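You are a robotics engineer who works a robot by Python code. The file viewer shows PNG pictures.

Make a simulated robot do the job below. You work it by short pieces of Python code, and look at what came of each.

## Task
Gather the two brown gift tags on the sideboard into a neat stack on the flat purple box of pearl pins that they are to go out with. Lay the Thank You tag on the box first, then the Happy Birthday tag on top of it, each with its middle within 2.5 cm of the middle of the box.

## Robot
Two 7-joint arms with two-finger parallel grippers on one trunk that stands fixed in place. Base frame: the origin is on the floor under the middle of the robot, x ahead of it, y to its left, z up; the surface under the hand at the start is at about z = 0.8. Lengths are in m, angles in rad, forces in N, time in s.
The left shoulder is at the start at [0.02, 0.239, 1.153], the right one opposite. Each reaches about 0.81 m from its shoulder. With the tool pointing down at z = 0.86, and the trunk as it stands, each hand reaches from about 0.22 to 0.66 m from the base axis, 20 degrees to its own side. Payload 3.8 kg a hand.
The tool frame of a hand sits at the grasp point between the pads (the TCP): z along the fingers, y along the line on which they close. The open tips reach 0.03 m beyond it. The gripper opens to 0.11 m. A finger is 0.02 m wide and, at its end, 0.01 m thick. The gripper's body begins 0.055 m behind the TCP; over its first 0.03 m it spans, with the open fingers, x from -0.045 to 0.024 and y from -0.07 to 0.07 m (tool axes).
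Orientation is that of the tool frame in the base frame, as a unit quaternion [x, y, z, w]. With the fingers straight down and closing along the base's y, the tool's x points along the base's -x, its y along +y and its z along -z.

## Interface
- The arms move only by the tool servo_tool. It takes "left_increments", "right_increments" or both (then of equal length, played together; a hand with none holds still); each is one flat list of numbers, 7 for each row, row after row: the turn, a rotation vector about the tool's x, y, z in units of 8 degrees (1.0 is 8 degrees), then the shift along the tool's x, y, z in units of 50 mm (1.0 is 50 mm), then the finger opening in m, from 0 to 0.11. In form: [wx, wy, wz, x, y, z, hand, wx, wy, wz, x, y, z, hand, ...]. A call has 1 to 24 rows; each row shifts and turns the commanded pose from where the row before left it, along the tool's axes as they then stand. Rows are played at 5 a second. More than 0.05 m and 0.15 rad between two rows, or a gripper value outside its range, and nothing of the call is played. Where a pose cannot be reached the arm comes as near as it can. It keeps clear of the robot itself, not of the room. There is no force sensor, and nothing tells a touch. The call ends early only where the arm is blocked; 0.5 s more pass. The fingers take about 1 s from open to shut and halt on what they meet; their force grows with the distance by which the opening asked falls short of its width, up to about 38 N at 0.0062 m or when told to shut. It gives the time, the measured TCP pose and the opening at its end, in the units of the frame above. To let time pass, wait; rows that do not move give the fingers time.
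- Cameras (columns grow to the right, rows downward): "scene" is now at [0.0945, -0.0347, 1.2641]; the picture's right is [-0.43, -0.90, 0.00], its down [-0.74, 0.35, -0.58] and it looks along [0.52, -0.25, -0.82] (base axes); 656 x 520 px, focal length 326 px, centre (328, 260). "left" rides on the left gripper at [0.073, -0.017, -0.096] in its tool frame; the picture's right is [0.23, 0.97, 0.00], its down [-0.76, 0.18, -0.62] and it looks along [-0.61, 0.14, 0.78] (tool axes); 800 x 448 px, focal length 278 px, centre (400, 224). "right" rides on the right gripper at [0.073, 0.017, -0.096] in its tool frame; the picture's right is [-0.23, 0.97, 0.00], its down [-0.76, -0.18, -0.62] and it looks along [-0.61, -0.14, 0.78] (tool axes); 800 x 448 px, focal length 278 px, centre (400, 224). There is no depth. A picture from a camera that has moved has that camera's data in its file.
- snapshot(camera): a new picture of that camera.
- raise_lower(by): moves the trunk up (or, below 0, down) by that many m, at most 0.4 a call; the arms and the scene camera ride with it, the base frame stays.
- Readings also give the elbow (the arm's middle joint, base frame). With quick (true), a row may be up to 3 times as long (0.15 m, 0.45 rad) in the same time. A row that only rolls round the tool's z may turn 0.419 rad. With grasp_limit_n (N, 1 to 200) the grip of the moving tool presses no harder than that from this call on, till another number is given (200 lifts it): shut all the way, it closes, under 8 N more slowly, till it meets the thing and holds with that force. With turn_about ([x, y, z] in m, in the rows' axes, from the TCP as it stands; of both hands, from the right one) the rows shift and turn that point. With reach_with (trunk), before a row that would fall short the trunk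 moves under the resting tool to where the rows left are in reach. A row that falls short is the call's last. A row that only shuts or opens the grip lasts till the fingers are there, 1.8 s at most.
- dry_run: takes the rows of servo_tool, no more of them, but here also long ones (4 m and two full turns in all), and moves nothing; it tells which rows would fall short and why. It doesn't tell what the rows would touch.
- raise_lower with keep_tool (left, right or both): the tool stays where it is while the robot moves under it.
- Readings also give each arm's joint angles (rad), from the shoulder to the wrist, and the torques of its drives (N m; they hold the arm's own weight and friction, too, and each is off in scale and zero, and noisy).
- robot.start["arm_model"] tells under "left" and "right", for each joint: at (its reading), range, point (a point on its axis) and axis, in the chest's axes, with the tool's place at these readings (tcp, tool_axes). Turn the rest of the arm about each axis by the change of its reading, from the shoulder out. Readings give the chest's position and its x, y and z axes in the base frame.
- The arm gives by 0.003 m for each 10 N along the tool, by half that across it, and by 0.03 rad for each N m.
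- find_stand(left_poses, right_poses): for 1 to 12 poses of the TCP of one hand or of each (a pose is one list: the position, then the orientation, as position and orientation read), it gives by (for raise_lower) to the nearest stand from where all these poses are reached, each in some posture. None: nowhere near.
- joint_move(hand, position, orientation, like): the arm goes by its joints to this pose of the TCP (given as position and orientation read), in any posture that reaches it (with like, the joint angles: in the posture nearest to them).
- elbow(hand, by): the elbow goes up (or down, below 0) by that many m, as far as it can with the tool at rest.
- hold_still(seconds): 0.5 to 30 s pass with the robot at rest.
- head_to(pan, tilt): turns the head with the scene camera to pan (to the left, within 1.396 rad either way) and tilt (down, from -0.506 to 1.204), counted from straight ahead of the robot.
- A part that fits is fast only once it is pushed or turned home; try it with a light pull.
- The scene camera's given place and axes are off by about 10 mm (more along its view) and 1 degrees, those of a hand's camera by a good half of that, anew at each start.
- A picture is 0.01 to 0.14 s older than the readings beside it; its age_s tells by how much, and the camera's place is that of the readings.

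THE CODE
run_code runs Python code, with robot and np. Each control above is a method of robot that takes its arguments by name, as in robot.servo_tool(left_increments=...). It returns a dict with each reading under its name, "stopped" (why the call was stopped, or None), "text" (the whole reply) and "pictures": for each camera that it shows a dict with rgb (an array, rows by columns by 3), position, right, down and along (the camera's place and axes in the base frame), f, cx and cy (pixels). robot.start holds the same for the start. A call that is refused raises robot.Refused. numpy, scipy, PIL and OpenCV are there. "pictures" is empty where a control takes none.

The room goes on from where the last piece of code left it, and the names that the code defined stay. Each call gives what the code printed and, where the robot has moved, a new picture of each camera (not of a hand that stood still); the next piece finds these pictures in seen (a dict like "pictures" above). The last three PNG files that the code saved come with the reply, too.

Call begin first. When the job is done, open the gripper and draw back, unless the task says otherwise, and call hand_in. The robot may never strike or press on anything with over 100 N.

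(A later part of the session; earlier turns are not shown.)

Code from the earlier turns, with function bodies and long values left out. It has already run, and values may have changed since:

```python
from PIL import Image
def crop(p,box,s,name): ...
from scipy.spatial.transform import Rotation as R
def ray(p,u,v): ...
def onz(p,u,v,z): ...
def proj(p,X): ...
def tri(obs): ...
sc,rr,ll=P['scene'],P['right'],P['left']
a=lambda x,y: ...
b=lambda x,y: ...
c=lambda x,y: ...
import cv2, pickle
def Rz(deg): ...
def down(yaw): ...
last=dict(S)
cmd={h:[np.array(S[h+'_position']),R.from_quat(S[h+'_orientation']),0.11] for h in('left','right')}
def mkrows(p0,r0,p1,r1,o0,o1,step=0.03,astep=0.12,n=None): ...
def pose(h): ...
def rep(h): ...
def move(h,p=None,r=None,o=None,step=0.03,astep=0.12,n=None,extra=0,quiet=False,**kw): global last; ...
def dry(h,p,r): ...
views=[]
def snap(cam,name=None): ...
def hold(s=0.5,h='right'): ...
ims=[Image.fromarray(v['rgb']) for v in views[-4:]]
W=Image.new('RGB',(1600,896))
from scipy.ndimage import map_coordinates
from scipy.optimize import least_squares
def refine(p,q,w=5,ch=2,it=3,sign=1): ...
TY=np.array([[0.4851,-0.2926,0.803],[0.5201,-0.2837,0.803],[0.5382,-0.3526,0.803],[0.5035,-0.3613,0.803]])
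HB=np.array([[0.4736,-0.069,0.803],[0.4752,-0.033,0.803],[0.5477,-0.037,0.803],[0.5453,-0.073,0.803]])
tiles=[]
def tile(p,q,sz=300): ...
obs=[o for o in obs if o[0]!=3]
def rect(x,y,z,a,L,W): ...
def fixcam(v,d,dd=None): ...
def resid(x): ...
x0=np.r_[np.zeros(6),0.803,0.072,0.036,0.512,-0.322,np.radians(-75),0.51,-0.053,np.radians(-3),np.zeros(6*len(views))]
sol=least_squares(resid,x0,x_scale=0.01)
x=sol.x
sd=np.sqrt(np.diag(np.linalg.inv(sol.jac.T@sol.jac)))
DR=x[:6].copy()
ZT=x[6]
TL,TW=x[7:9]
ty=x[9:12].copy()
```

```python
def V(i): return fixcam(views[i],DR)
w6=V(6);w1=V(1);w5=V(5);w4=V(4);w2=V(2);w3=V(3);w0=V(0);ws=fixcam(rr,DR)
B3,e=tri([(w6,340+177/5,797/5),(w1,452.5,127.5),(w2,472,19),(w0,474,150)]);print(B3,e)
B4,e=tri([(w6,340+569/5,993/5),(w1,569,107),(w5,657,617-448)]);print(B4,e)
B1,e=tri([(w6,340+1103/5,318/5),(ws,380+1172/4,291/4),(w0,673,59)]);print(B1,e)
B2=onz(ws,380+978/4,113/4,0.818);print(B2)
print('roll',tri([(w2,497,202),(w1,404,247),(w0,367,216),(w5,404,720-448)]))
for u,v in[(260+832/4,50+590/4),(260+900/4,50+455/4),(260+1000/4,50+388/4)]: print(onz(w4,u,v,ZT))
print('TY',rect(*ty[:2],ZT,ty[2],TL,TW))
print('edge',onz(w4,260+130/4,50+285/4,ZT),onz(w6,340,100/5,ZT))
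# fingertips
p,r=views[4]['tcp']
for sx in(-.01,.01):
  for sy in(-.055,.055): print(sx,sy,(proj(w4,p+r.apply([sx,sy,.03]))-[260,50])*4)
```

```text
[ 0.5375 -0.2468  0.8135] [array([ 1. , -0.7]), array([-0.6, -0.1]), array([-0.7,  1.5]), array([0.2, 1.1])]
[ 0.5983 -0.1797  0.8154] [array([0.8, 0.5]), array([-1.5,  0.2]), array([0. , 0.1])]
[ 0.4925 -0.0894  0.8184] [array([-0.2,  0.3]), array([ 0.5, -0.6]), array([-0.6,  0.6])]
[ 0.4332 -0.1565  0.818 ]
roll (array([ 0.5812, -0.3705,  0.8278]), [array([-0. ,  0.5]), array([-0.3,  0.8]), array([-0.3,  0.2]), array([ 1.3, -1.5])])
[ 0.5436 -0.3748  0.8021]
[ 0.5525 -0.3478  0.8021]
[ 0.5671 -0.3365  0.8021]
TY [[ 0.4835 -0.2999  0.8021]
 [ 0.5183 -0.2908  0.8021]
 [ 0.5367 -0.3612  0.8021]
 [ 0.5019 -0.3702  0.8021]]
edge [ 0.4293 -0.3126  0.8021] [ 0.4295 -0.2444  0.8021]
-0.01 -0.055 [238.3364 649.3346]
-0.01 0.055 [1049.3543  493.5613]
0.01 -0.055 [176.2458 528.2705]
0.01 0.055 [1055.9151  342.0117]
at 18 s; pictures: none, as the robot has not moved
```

```python
def sync(h): cmd[h][0],cmd[h][1]=pose(h)
sync('right')
yaw=np.degrees(ty[2])
move('right',[ty[0],ty[1],0.90],down(yaw),o=0.05,extra=2)
for k in range(3): move('right',extra=1)
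sync('right')
move('right',[ty[0],ty[1],0.848],down(yaw),step=0.015,extra=2)
for k in range(2): move('right',extra=1)
v=snap('right');crop(v,(280,60,560,260),4,'a.png')
```

```text
right t 20.2 pos [ 0.5121 -0.3332  0.8984] err mm [ 2.  -2.7 -1.6] rot err [0.002 0.003 0.005] open 0.0498 tq [17.0, 0.61, 6.29, 0.33, 0.04, 0.02, -0.11] stopped None
right t 20.7 pos [ 0.5121 -0.3331  0.8982] err mm [ 2.  -2.6 -1.8] rot err [0.002 0.003 0.007] open 0.0498 tq [17.27, 0.74, 6.23, 0.82, 0.07, 0.03, -0.07] stopped None
right t 21.2 pos [ 0.5121 -0.3331  0.8983] err mm [ 2.  -2.6 -1.7] rot err [0.002 0.003 0.007] open 0.0498 tq [17.27, 1.3, 6.28, 0.57, 0.08, -0.07, -0.08] stopped None
right t 21.7 pos [ 0.5121 -0.3331  0.8983] err mm [ 2.  -2.6 -1.7] rot err [0.002 0.003 0.007] open 0.0498 tq [17.28, 1.71, 6.21, -0.07, 0.08, -0.03, -0.11] stopped None
right t 23.0 pos [ 0.5116 -0.3307  0.8469] err mm [ 1.5 -0.2 -1.1] rot err [-0.001 -0.002 -0.002] open 0.0498 tq [17.0, 1.97, 5.91, 0.82, 0.04, 0.02, -0.01] stopped None
right t 23.5 pos [ 0.5117 -0.3307  0.8472] err mm [ 1.6 -0.2 -0.8] rot err [-0.001 -0.002 -0.002] open 0.0498 tq [17.36, 1.93, 6.02, 0.88, 0.11, 0.01, 0.0] stopped None
right t 24.0 pos [ 0.5117 -0.3308  0.8473] err mm [ 1.6 -0.3 -0.7] rot err [-0.001 -0.002 -0.002] open 0.0498 tq [17.04, 2.0, 5.99, 0.69, 0.06, 0.01, -0.09] stopped None
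at 24 s; pictures: scene, right, a.png
```

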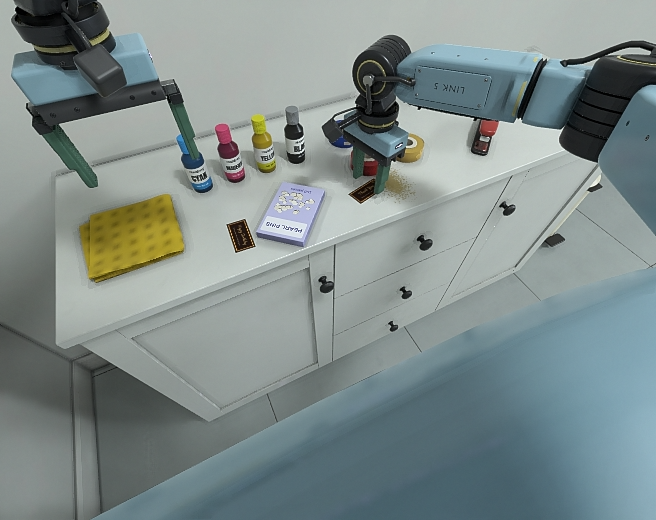

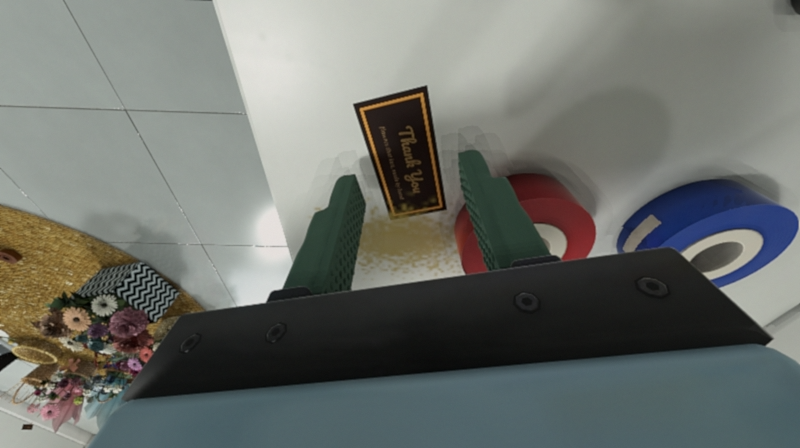

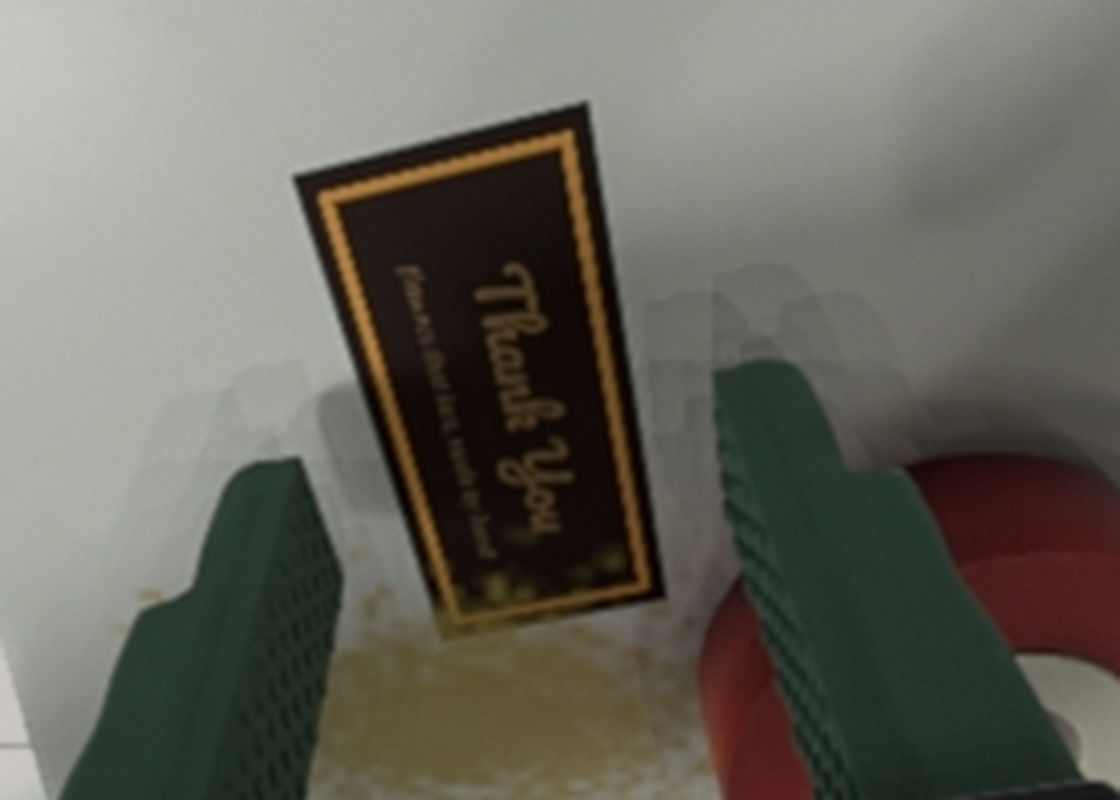

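```python
def shift(h,d,**kw): return move(h,cmd[h][0]+np.array(d),**kw)
shift('right',[-0.0015,0,-0.004],o=0.048,extra=1)
def descend(h,n,dz=0.001,lim=0.0012):
    e0=pose(h)[0][2]-cmd[h][0][2]
    for k in range(n):
        shift(h,[0,0,-dz],extra=1,quiet=True)
        p,r=pose(h);e=p[2]-cmd[h][0][2]
        print('cmd %.4f z %.4f lag %.1f'%(cmd[h][0][2],p[2],(e-e0)*1000),p[:2],np.round((r*cmd[h][1].inv()).as_rotvec(),3),last[h+'_joint torques'])
        if e-e0>lim:break
descend('right',16,lim=0.0015)
v=snap('right');crop(v,(280,60,560,260),4,'a.png')
```

```text
right t 24.8 pos [ 0.5093 -0.3315  0.8426] err mm [ 0.7 -1.  -1.4] rot err [-0.001 -0.002 -0.002] open 0.0477 tq [16.69, 1.93, 6.22, 0.57, 0.08, 0.01, -0.03] stopped None
cmd 0.8430 z 0.8420 lag 0.4 [ 0.5086 -0.3319] [-0.001 -0.002 -0.005] [16.64, 1.45, 6.6, 0.74, 0.06, -0.08, -0.1]
cmd 0.8420 z 0.8419 lag 1.3 [ 0.5086 -0.3319] [-0.001 -0.002 -0.002] [17.51, 1.76, 6.06, 0.81, 0.07, 0.03, -0.08]
cmd 0.8410 z 0.8403 lag 0.7 [ 0.5092 -0.3313] [-0.001 -0.002 -0.002] [16.65, 1.61, 6.4, 0.4, 0.04, -0.06, -0.07]
cmd 0.8400 z 0.8393 lag 0.7 [ 0.5106 -0.3317] [-0.001 -0.002 -0.005] [16.73, 1.45, 6.21, 0.39, 0.07, 0.01, -0.12]
cmd 0.8390 z 0.8382 lag 0.6 [ 0.5091 -0.3314] [-0.001 -0.002 -0.002] [16.87, 2.01, 5.96, 0.99, 0.11, -0.04, -0.01]
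cmd 0.8380 z 0.8361 lag -0.5 [ 0.5096 -0.3319] [-0.001 -0.002 -0.005] [16.35, 1.53, 5.93, 0.78, 0.01, -0.05, -0.1]
cmd 0.8370 z 0.8364 lag 0.8 [ 0.5087 -0.3299] [-0.001 -0.002 -0.002] [16.44, 1.31, 5.64, 0.59, 0.03, -0.01, -0.09]
cmd 0.8360 z 0.8364 lag 1.8 [ 0.5087 -0.3298] [-0.001 -0.002 -0.002] [17.6, 1.9, 6.45, 0.67, 0.09, -0.02, -0.03]
at 29 s; pictures: scene, right, a.png
```

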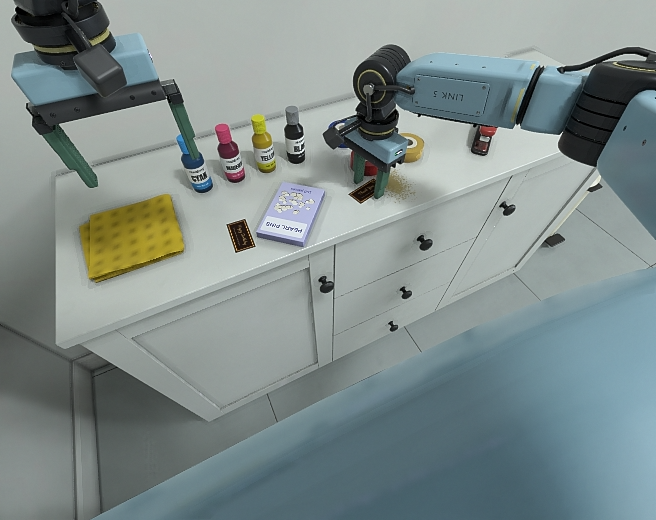

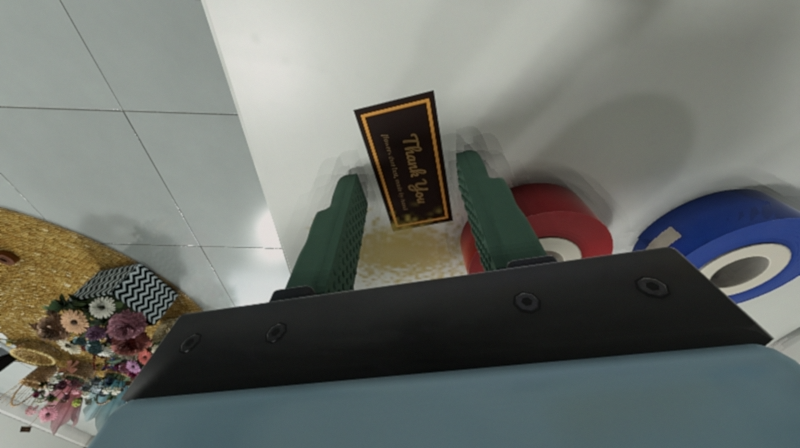

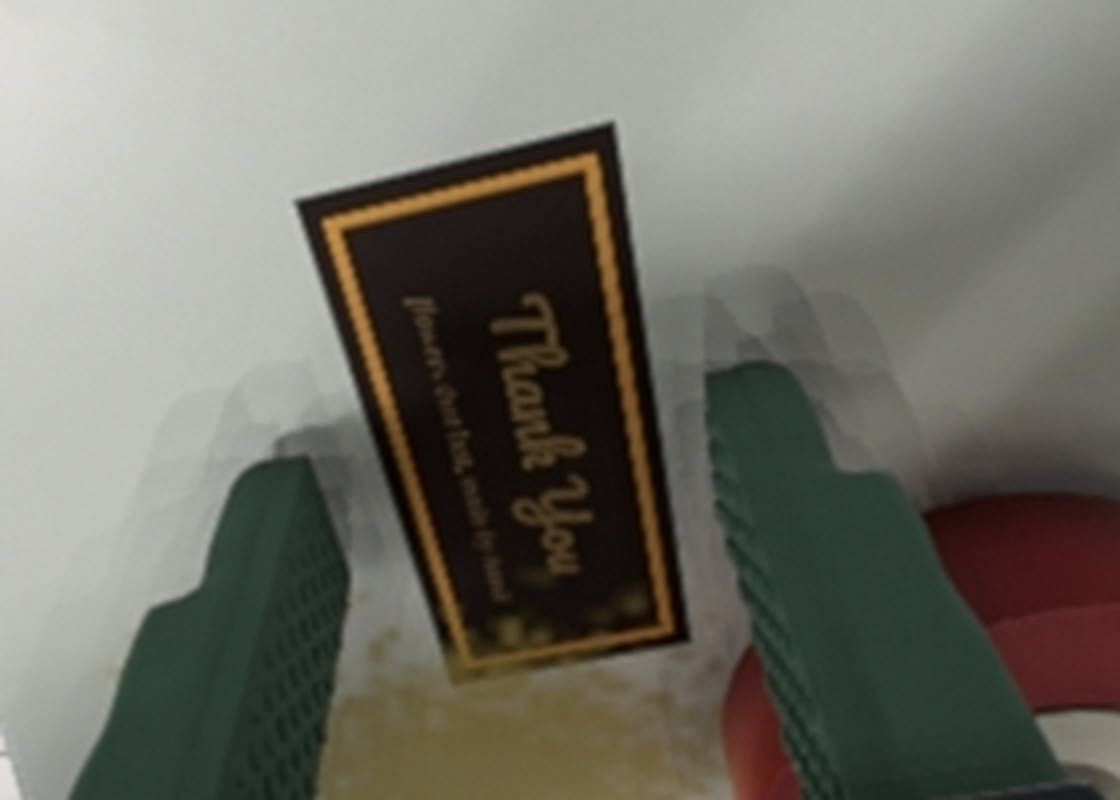

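```python
descend('right',12,lim=0.0018)
v=snap('right');crop(v,(280,60,560,260),4,'a.png')
```

```text
cmd 0.8350 z 0.8344 lag -1.0 [ 0.5091 -0.3318] [-0.001 -0.002 -0.002] [16.66, 1.46, 6.07, 0.59, 0.02, -0.08, -0.11]
cmd 0.8340 z 0.8344 lag 0.0 [ 0.5091 -0.3317] [-0.001 -0.002 -0.002] [17.21, 1.95, 5.97, 0.75, 0.11, 0.0, -0.02]
cmd 0.8330 z 0.8326 lag -0.8 [ 0.5097 -0.3325] [-0.001 -0.002 -0.002] [16.53, 1.36, 5.97, 0.59, 0.09, -0.01, -0.04]
cmd 0.8320 z 0.8330 lag 0.6 [ 0.5072 -0.3308] [-0.001 -0.002 -0.002] [16.44, 2.41, 5.91, 0.99, 0.03, -0.01, 0.0]
cmd 0.8310 z 0.8308 lag -0.6 [ 0.5088 -0.3297] [-0.001 -0.002 -0.002] [16.58, 1.44, 5.74, 0.61, 0.01, -0.06, -0.04]
cmd 0.8300 z 0.8291 lag -1.3 [ 0.5088 -0.3312] [ 0.     0.    -0.002] [16.52, 2.42, 5.73, 0.23, 0.02, 0.07, -0.13]
cmd 0.8290 z 0.8290 lag -0.4 [ 0.5088 -0.3312] [ 0.     0.    -0.005] [16.06, 1.46, 5.0, -0.01, 0.09, 0.07, -0.1]
cmd 0.8280 z 0.8297 lag 1.3 [ 0.509  -0.3303] [ 0.     0.    -0.005] [13.78, 1.54, 4.59, 0.78, 0.04, -0.35, -0.02]
cmd 0.8270 z 0.8297 lag 2.3 [ 0.5089 -0.3303] [ 0.     0.    -0.005] [12.93, 0.73, 4.14, -0.12, 0.09, -0.28, -0.08]
at 34 s; pictures: scene, right, a.png
```

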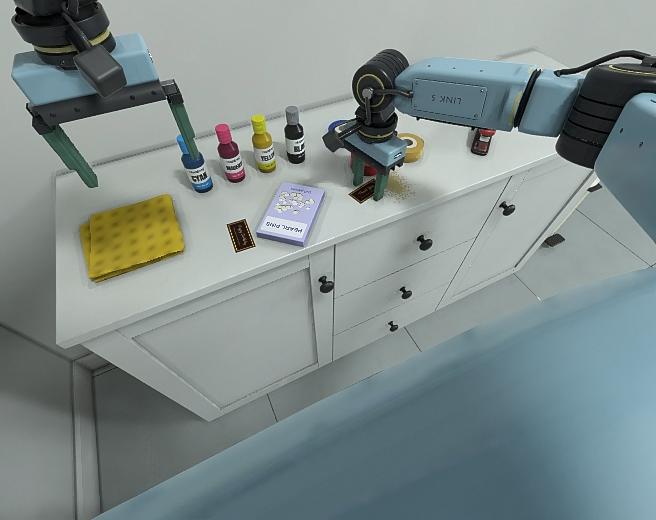

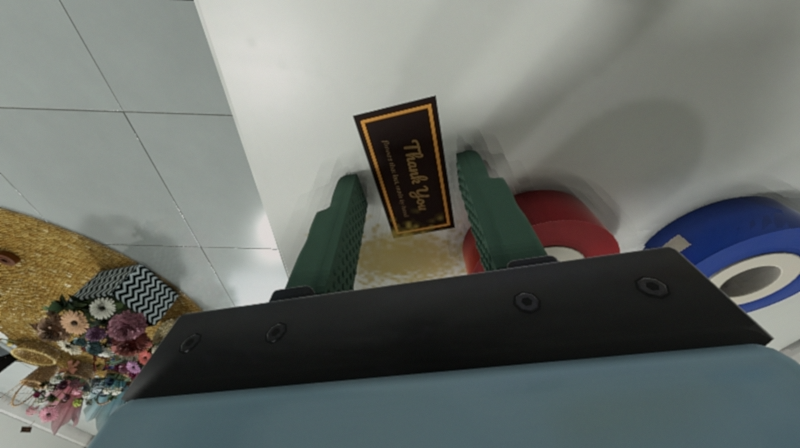

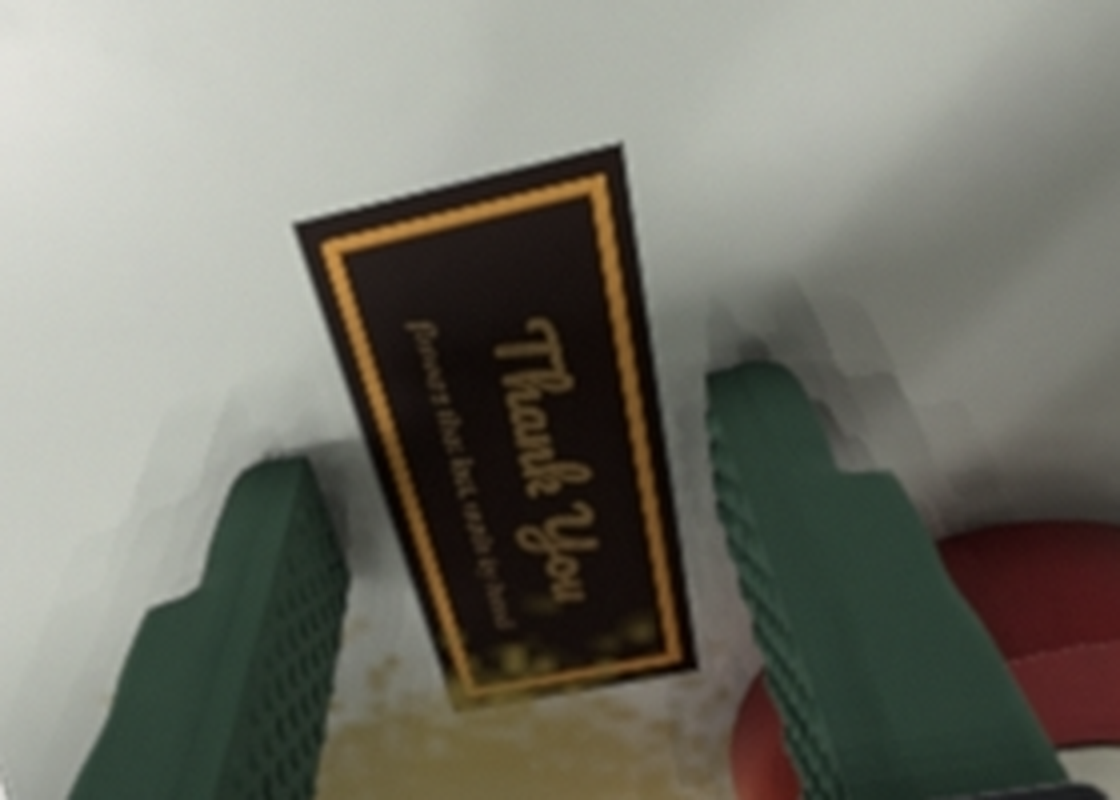

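```python
for o in (0.044,0.040,0.036,0.032):
    move('right',o=o,extra=2,grasp_limit_n=10)
v=snap('right');crop(v,(280,60,560,260),4,'a.png')
```

```text
right t 35.0 pos [ 0.5092 -0.3302  0.8297] err mm [0.6 0.3 2.7] rot err [ 0.     0.    -0.005] open 0.0445 tq [12.83, 1.9, 3.77, 0.06, -0.1, -0.11, -0.09] stopped None
right t 36.3 pos [ 0.5094 -0.3303  0.8297] err mm [0.8 0.2 2.7] rot err [ 0.     0.    -0.005] open 0.0418 tq [12.76, 2.22, 3.49, 0.3, -0.06, -0.15, -0.03] stopped None
right t 37.3 pos [ 0.5094 -0.3303  0.8297] err mm [0.8 0.2 2.7] rot err [ 0.     0.    -0.005] open 0.0376 tq [12.99, 0.66, 3.59, -0.2, 0.12, -0.3, -0.04] stopped None
right t 38.1 pos [ 0.5094 -0.3303  0.8297] err mm [0.8 0.2 2.7] rot err [ 0.     0.    -0.005] open 0.0376 tq [13.09, 1.07, 4.09, 0.38, 0.07, -0.29, -0.04] stopped None
at 38 s; pictures: scene, right, a.png
```

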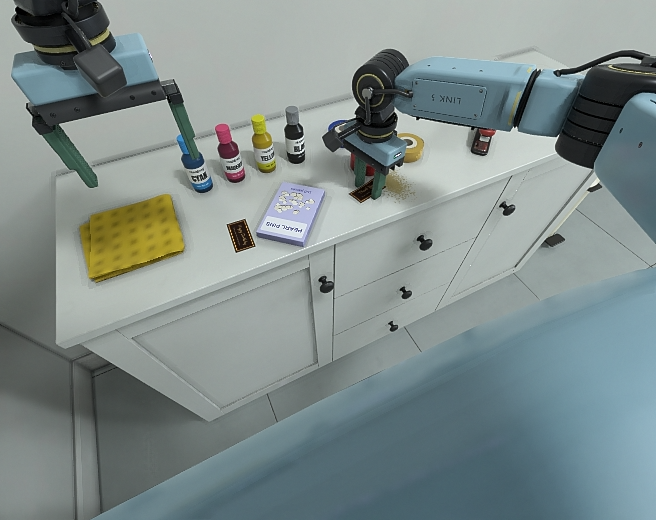

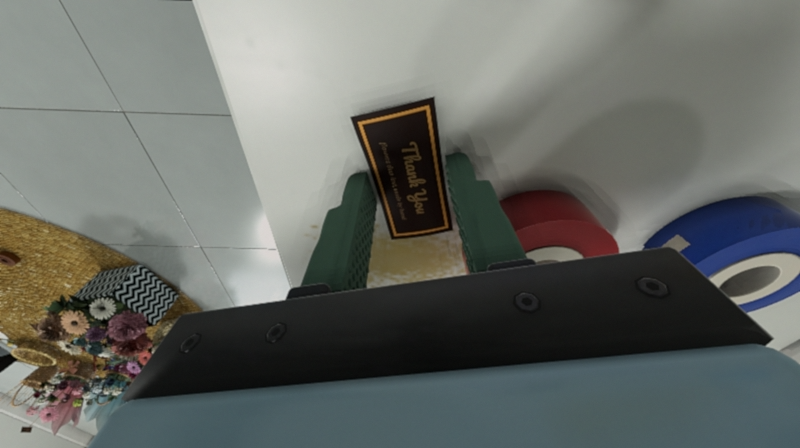

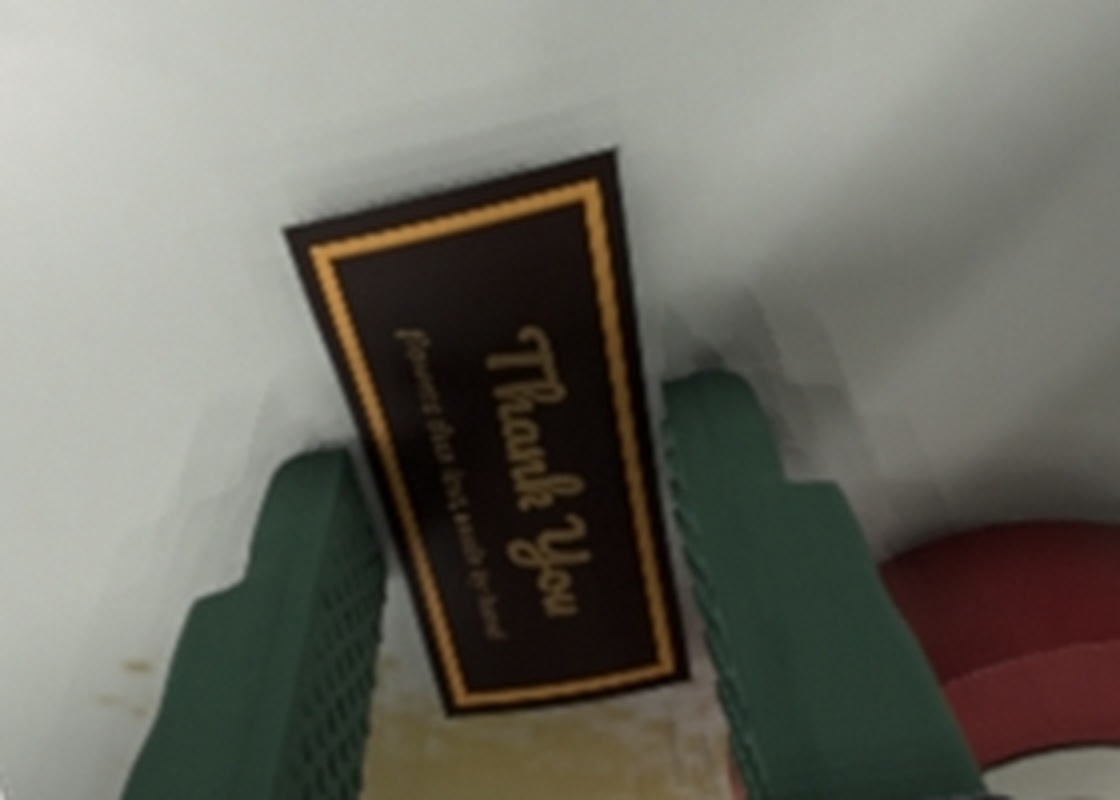

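```python
shift('right',[0,0,0.004],n=4,extra=2)
v=snap('right');crop(v,(280,60,560,260),4,'a.png')
shift('right',[0,0,0.012],n=4,extra=2)
v=snap('right');crop(v,(280,60,560,260),4,'b.png')
```

```text
right t 39.5 pos [ 0.5091 -0.3301  0.8297] err mm [ 0.5  0.4 -1.3] rot err [-0.     0.003 -0.005] open 0.032 tq [16.81, 2.13, 6.09, 0.89, 0.08, -0.06, -0.07] stopped None
right t 40.8 pos [ 0.5079 -0.3306  0.8418] err mm [-0.7 -0.1 -1.2] rot err [-0.003 -0.    -0.005] open 0.0309 tq [16.76, 1.16, 6.21, 0.57, 0.04, -0.04, -0.1] stopped None
at 41 s; pictures: scene, right, a.png, b.png
```

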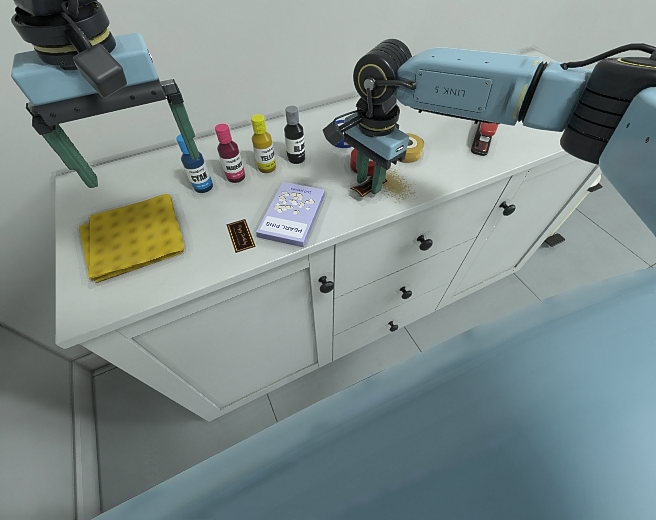

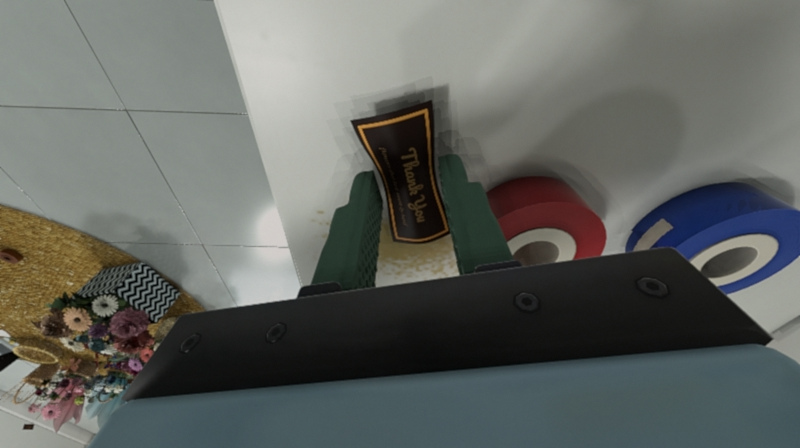

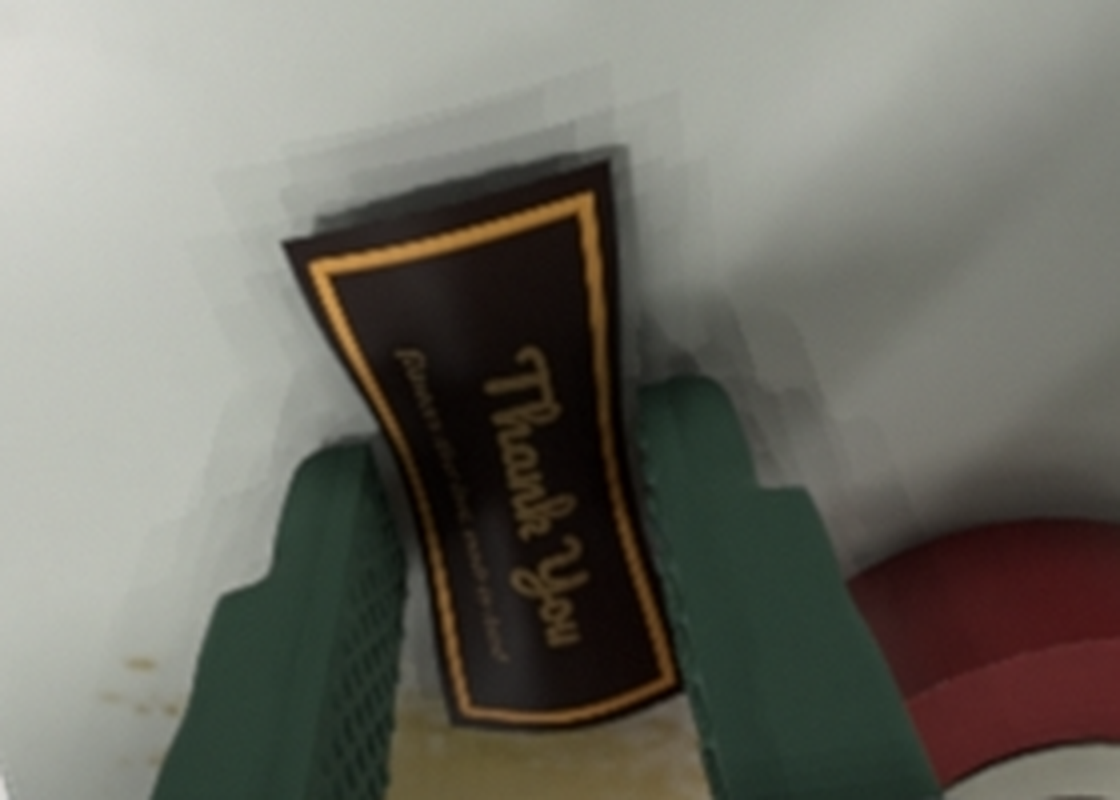

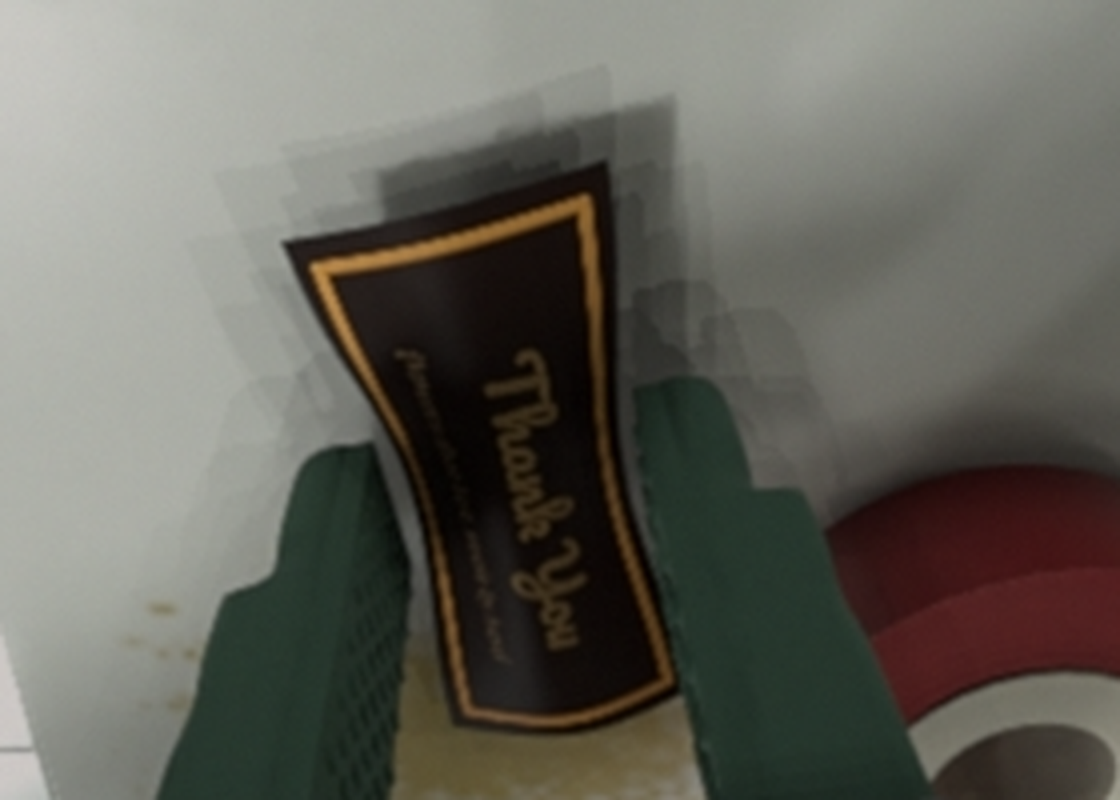

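```python
shift('right',[0,0,0.04],step=0.01,extra=1)
sync('left');move('left',[0.47,0.16,1.04],extra=1)
BC=np.array([0.5154,-0.1681]);byaw=-40.7
print(dry('right',[*BC,0.883],down(byaw)))
move('right',[*BC,0.883],down(byaw),step=0.012,astep=0.06,extra=3)
v=snap('right');crop(v,(240,0,600,260),4,'a.png')
```

```text
right t 42.5 pos [ 0.5083 -0.3311  0.8828] err mm [-0.3 -0.6 -0.2] rot err [-0.001 -0.002 -0.008] open 0.0323 tq [17.06, 1.01, 6.47, 0.04, 0.07, -0.02, -0.08] stopped None
left t 44.1 pos [0.4696 0.1604 1.0411] err mm [-0.4  0.4  1.1] rot err [0. 0. 0.] open 0.1103 tq [17.64, -2.58, 7.14, -1.69, -0.08, 0.04, -0.04] stopped None
every row is in reach
right t 47.6 pos [ 0.5178 -0.1692  0.8814] err mm [ 2.4 -1.1 -1.6] rot err [-0.004 -0.    -0.005] open 0.0323 tq [18.79, 0.17, 6.01, 1.11, 0.1, -0.01, 0.01] stopped None
at 48 s; pictures: scene, right, left, a.png
```

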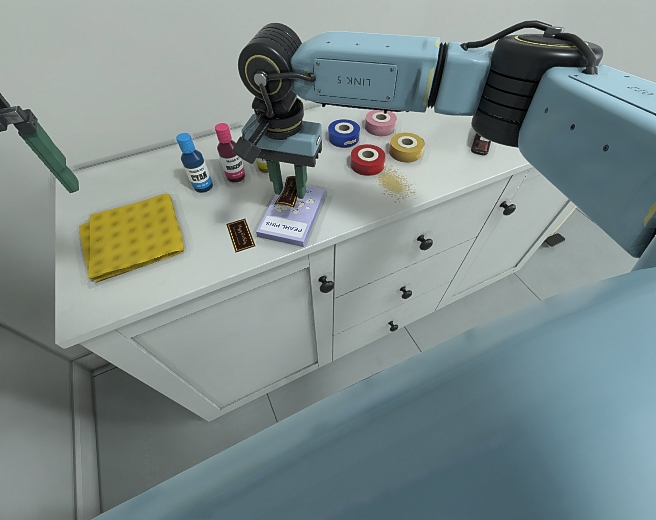

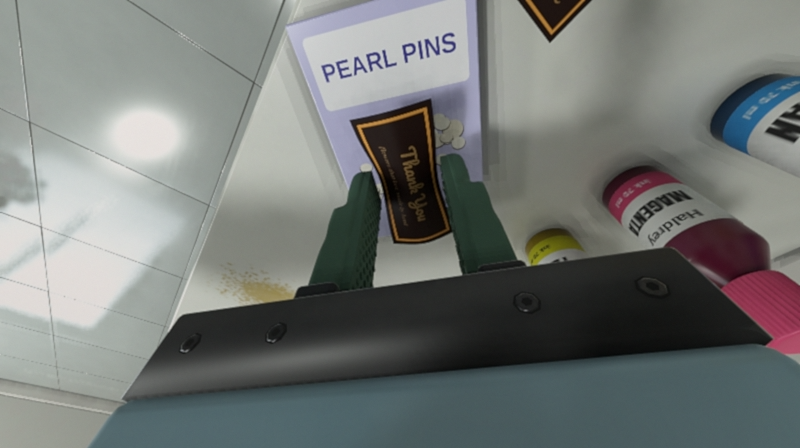

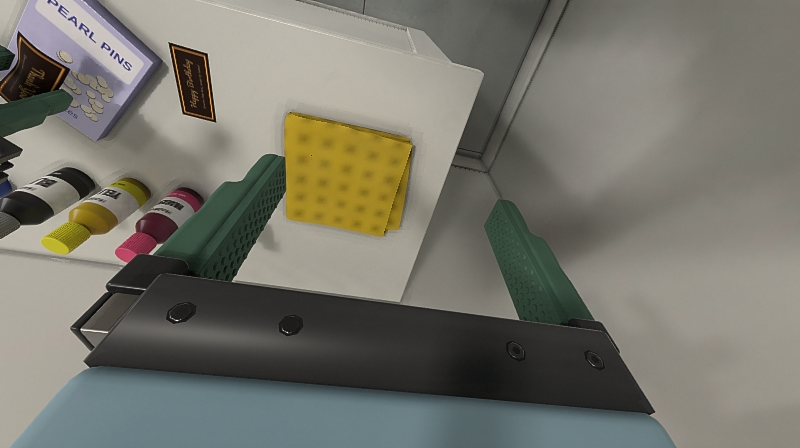

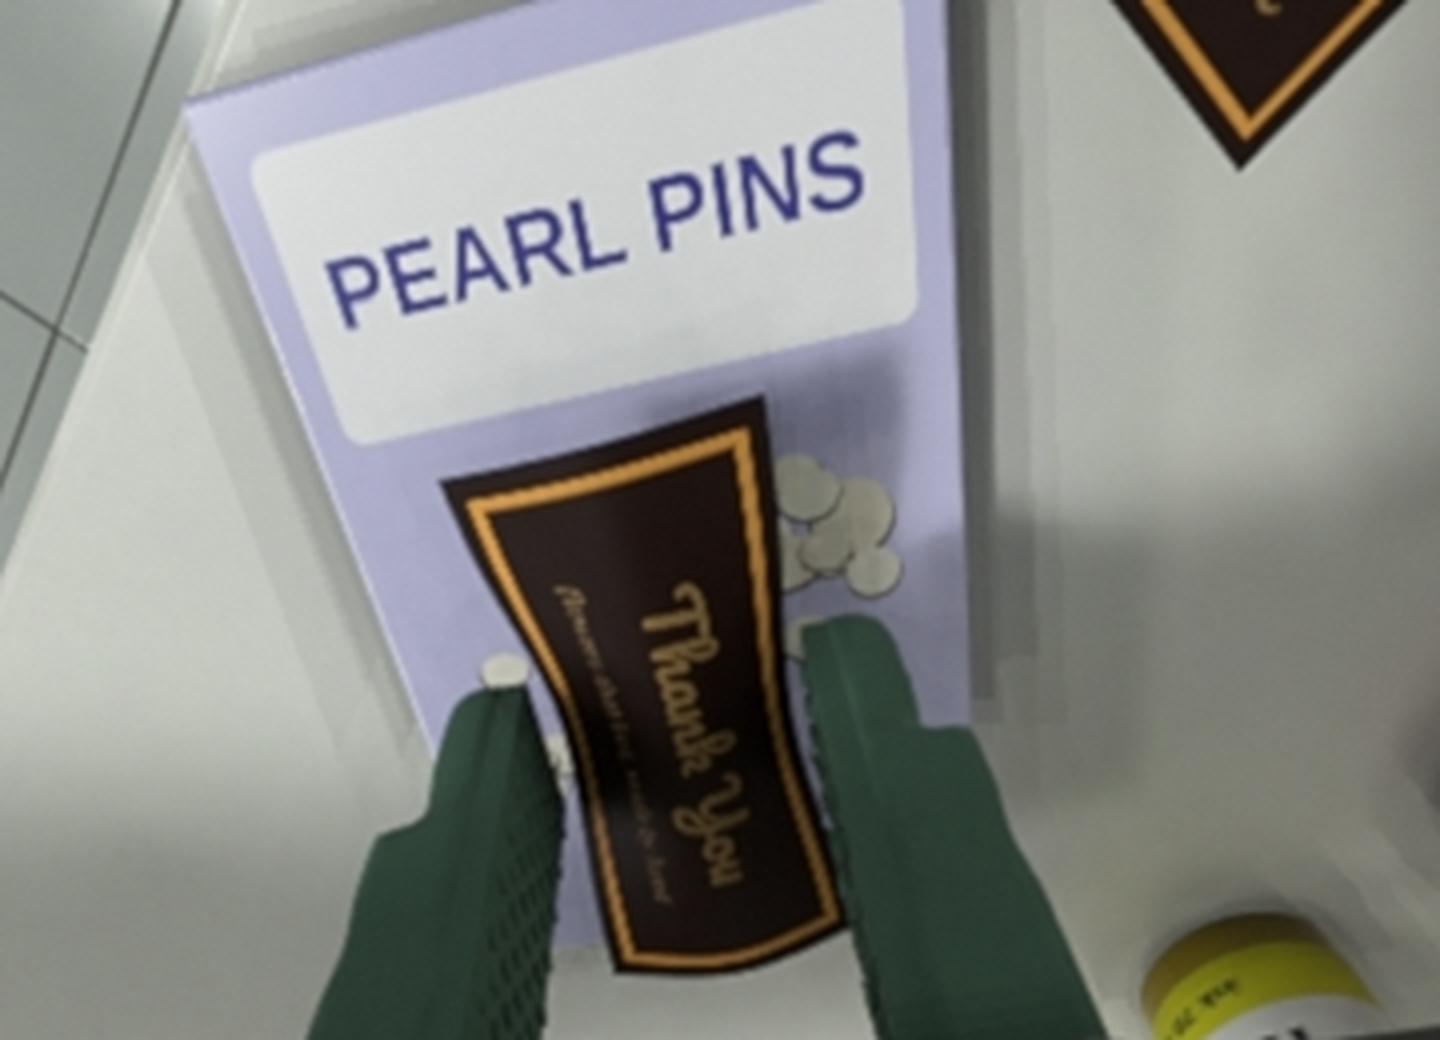

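```python
w=V(-1)
print(tri([(w,240+186/4,103/4),(ws,380+978/4,113/4)]))
print(tri([(w,240+505/4,668/4),(w6,340+417/5,557/5),(w5,609.5,496.5-448)]))
t=np.array([np.cos(np.radians(byaw)),np.sin(np.radians(byaw))]);n=np.array([-t[1],t[0]])
for z in(0.814,0.817,0.82):
  print(z,[np.round([(onz(w,240+u/4,v_/4,z)[:2]-BC)@t,(onz(w,240+u/4,v_/4,z)[:2]-BC)@n],4) for u,v_ in[(186,103),(430,760),(946,10),(969,720),(530,3),(580,948)]])
shift('right',[-0.001,0,-0.028],step=0.007,extra=2)
def descend2(h,n,dz=0.001,dt=1.3,base=None):
    tq=[]
    for k in range(n):
        shift(h,[0,0,-dz],extra=1,quiet=True)
        p,r=pose(h);T=last[h+'_joint torques'];tq.append(T[0])
        print('cmd %.4f z %.4f'%(cmd[h][0][2],p[2]),p[:2],np.round((r*cmd[h][1].inv()).as_rotvec(),3),T)
        if len(tq)>2 and T[0]<np.median(tq[:-1])-dt:break
descend2('right',14)
v=snap('right');crop(v,(240,0,600,260),4,'a.png')
```

```text
(array([ 0.4332, -0.1546,  0.8154]), [array([0.9, 1.4]), array([ 0.4, -0.6])])
(array([ 0.504 , -0.1958,  0.8153]), [array([1.4, 1.5]), array([-0.2, -0.2]), array([ 0.1, -2.5])])
0.814 [array([-0.0717, -0.044 ]), array([ 0.0226, -0.0473]), array([-0.0595,  0.0456]), array([0.0353, 0.0435]), array([-0.0711, -0.0008]), array([ 0.0702, -0.0334])]
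0.817 [array([-0.0716, -0.0429]), array([ 0.0209, -0.0462]), array([-0.0597,  0.045 ]), array([0.0334, 0.0429]), array([-0.0711, -0.0005]), array([ 0.0676, -0.0326])]
0.82 [array([-0.0716, -0.0419]), array([ 0.0193, -0.0451]), array([-0.0598,  0.0444]), array([0.0315, 0.0424]), array([-0.071 , -0.0003]), array([ 0.0651, -0.0317])]
right t 49.1 pos [ 0.5159 -0.1685  0.8547] err mm [ 1.5 -0.4 -0.3] rot err [-0.004 -0.    -0.005] open 0.0323 tq [19.0, 0.25, 5.83, 0.87, 0.07, 0.0, -0.06] stopped None
cmd 0.8540 z 0.8548 [ 0.5158 -0.1686] [-0.004 -0.    -0.005] [18.69, 0.01, 5.92, 1.28, 0.02, 0.04, -0.05]
cmd 0.8530 z 0.8527 [ 0.5148 -0.1688] [-0.004 -0.    -0.005] [18.6, -0.73, 6.14, 0.52, 0.05, 0.0, -0.14]
cmd 0.8520 z 0.8519 [ 0.5146 -0.1683] [-0.004 -0.    -0.005] [18.35, -0.76, 5.85, 0.79, 0.1, 0.01, -0.07]
cmd 0.8510 z 0.8506 [ 0.516  -0.1686] [-0.004 -0.    -0.005] [18.62, -0.81, 6.02, 0.55, 0.02, -0.04, -0.12]
cmd 0.8500 z 0.8494 [ 0.5163 -0.1679] [-0.004 -0.    -0.005] [18.81, -0.29, 5.98, 0.85, 0.02, 0.03, -0.08]
cmd 0.8490 z 0.8483 [ 0.5166 -0.1678] [-0.004 -0.    -0.005] [18.5, -0.22, 5.95, 0.49, 0.14, -0.04, -0.04]
cmd 0.8480 z 0.8469 [ 0.5154 -0.1684] [-0.004 -0.    -0.005] [18.69, 0.18, 6.08, 0.74, 0.09, -0.05, -0.08]
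cmd 0.8470 z 0.8469 [ 0.5154 -0.1684] [-0.004 -0.    -0.005] [19.23, 0.02, 5.46, 0.87, 0.06, 0.01, -0.09]
cmd 0.8460 z 0.8453 [ 0.5148 -0.1681] [-0.004 -0.    -0.005] [17.65, -0.63, 5.75, 0.26, -0.01, -0.14, -0.11]
cmd 0.8450 z 0.8450 [ 0.5149 -0.1681] [-0.003 -0.003 -0.005] [16.79, -0.03, 5.08, 1.05, 0.08, -0.16, -0.04]
at 54 s; pictures: scene, right, a.png
```

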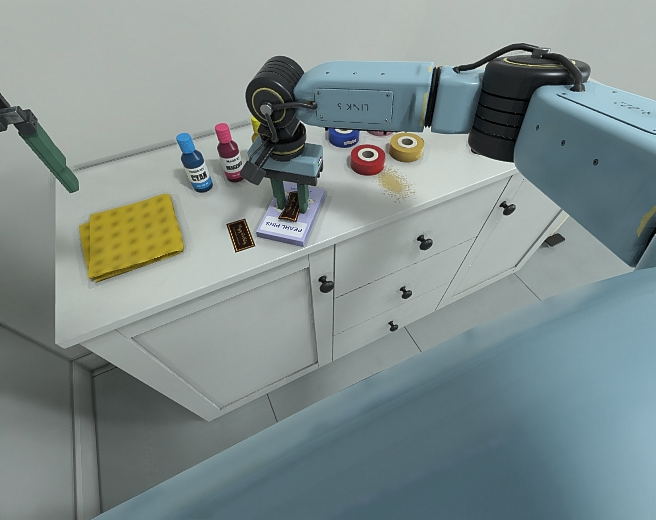

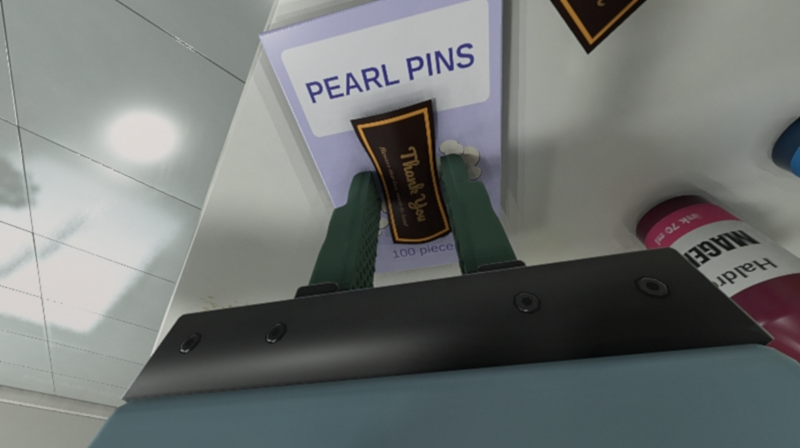

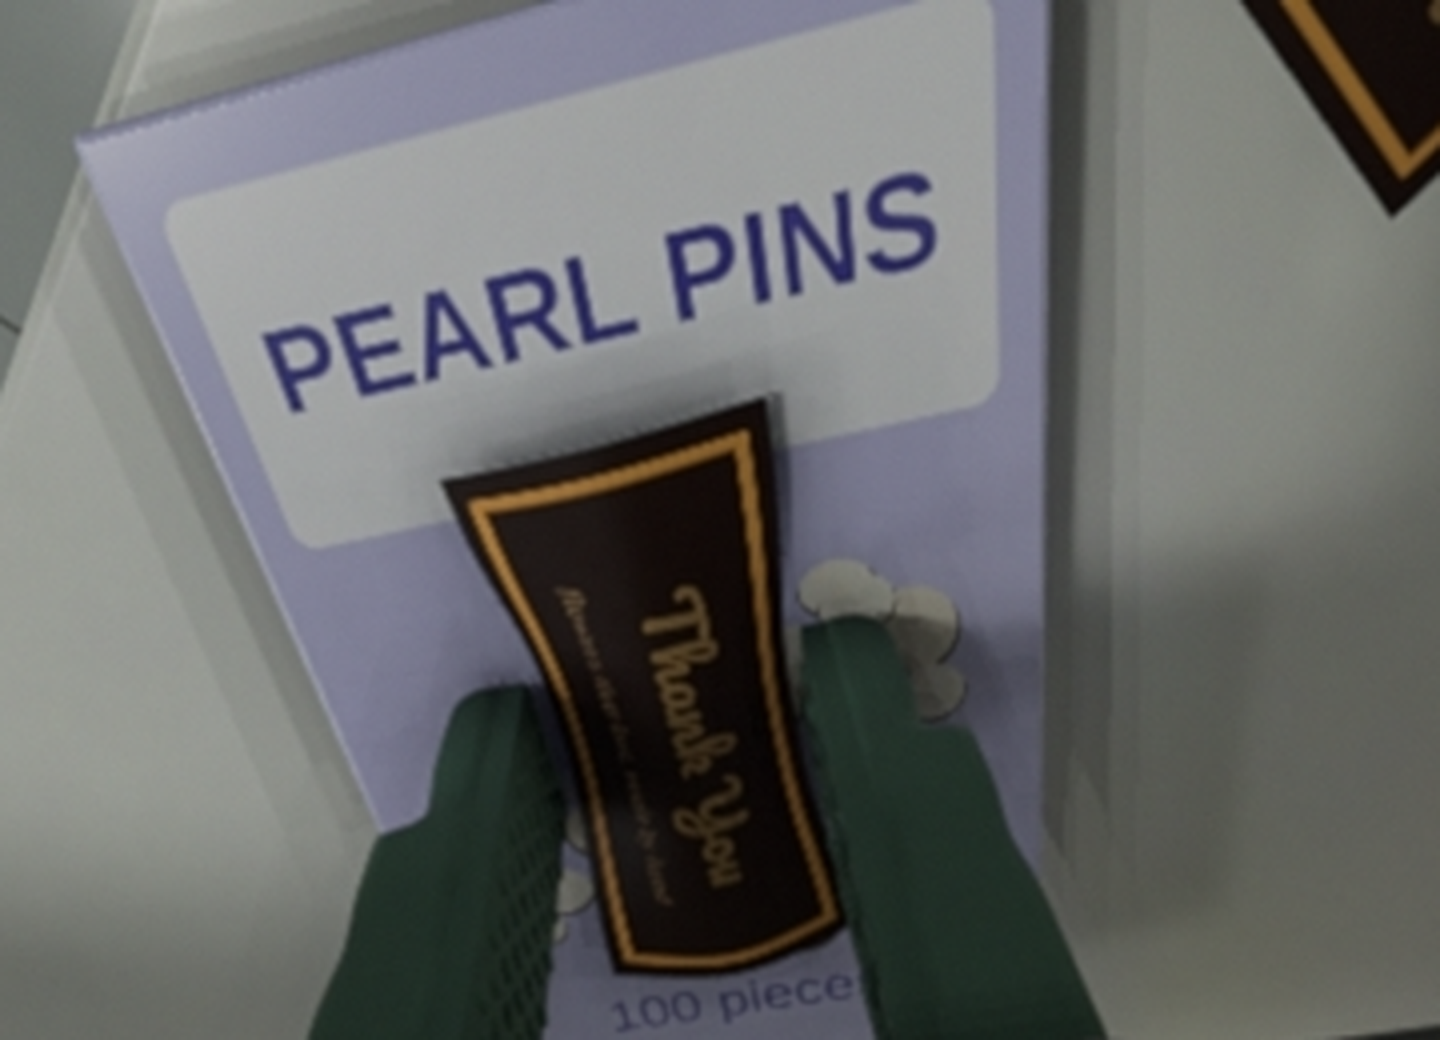

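```python
shift('right',[0,0,0.002],extra=1)
for o in(0.036,0.040,0.05): move('right',o=o,extra=1)
v=snap('right');crop(v,(240,0,600,260),3,'a.png')
shift('right',[0,0,0.02],step=0.005)
shift('right',[0,0,0.07],step=0.02,extra=2)
v=snap('right');crop(v,(240,0,600,260),4,'b.png')
```

```text
right t 54.6 pos [ 0.5149 -0.1681  0.8451] err mm [ 0.5  0.  -1.9] rot err [-0.003 -0.001 -0.005] open 0.0324 tq [17.63, -0.59, 5.67, 0.68, 0.06, 0.0, -0.12] stopped None
right t 55.2 pos [ 0.5148 -0.168   0.8451] err mm [ 0.4  0.1 -1.9] rot err [-0.003 -0.001 -0.005] open 0.0361 tq [18.81, 0.02, 5.99, 0.71, 0.09, 0.04, -0.12] stopped None
right t 55.8 pos [ 0.5148 -0.1681  0.8451] err mm [ 0.4  0.  -1.9] rot err [-0.003 -0.001 -0.005] open 0.0403 tq [18.72, 0.01, 6.22, 0.79, 0.09, 0.02, -0.07] stopped None
right t 56.7 pos [ 0.5148 -0.1681  0.8451] err mm [ 0.4  0.  -1.9] rot err [-0.003 -0.001 -0.005] open 0.0504 tq [18.75, -0.53, 5.84, 0.9, 0.06, 0.03, -0.04] stopped None
right t 58.0 pos [ 0.5148 -0.1691  0.8666] err mm [ 0.4 -1.  -0.4] rot err [-0.003 -0.001 -0.005] open 0.0504 tq [19.42, -0.97, 6.26, 0.37, 0.23, 0.0, -0.08] stopped None
right t 59.2 pos [ 0.5147 -0.169   0.9369] err mm [ 0.3 -0.9 -0.1] rot err [-0.003 -0.001 -0.005] open 0.0504 tq [18.82, -0.82, 6.28, 0.42, 0.11, -0.02, -0.08] stopped None
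at 59 s; pictures: scene, right, a.png, b.png
```

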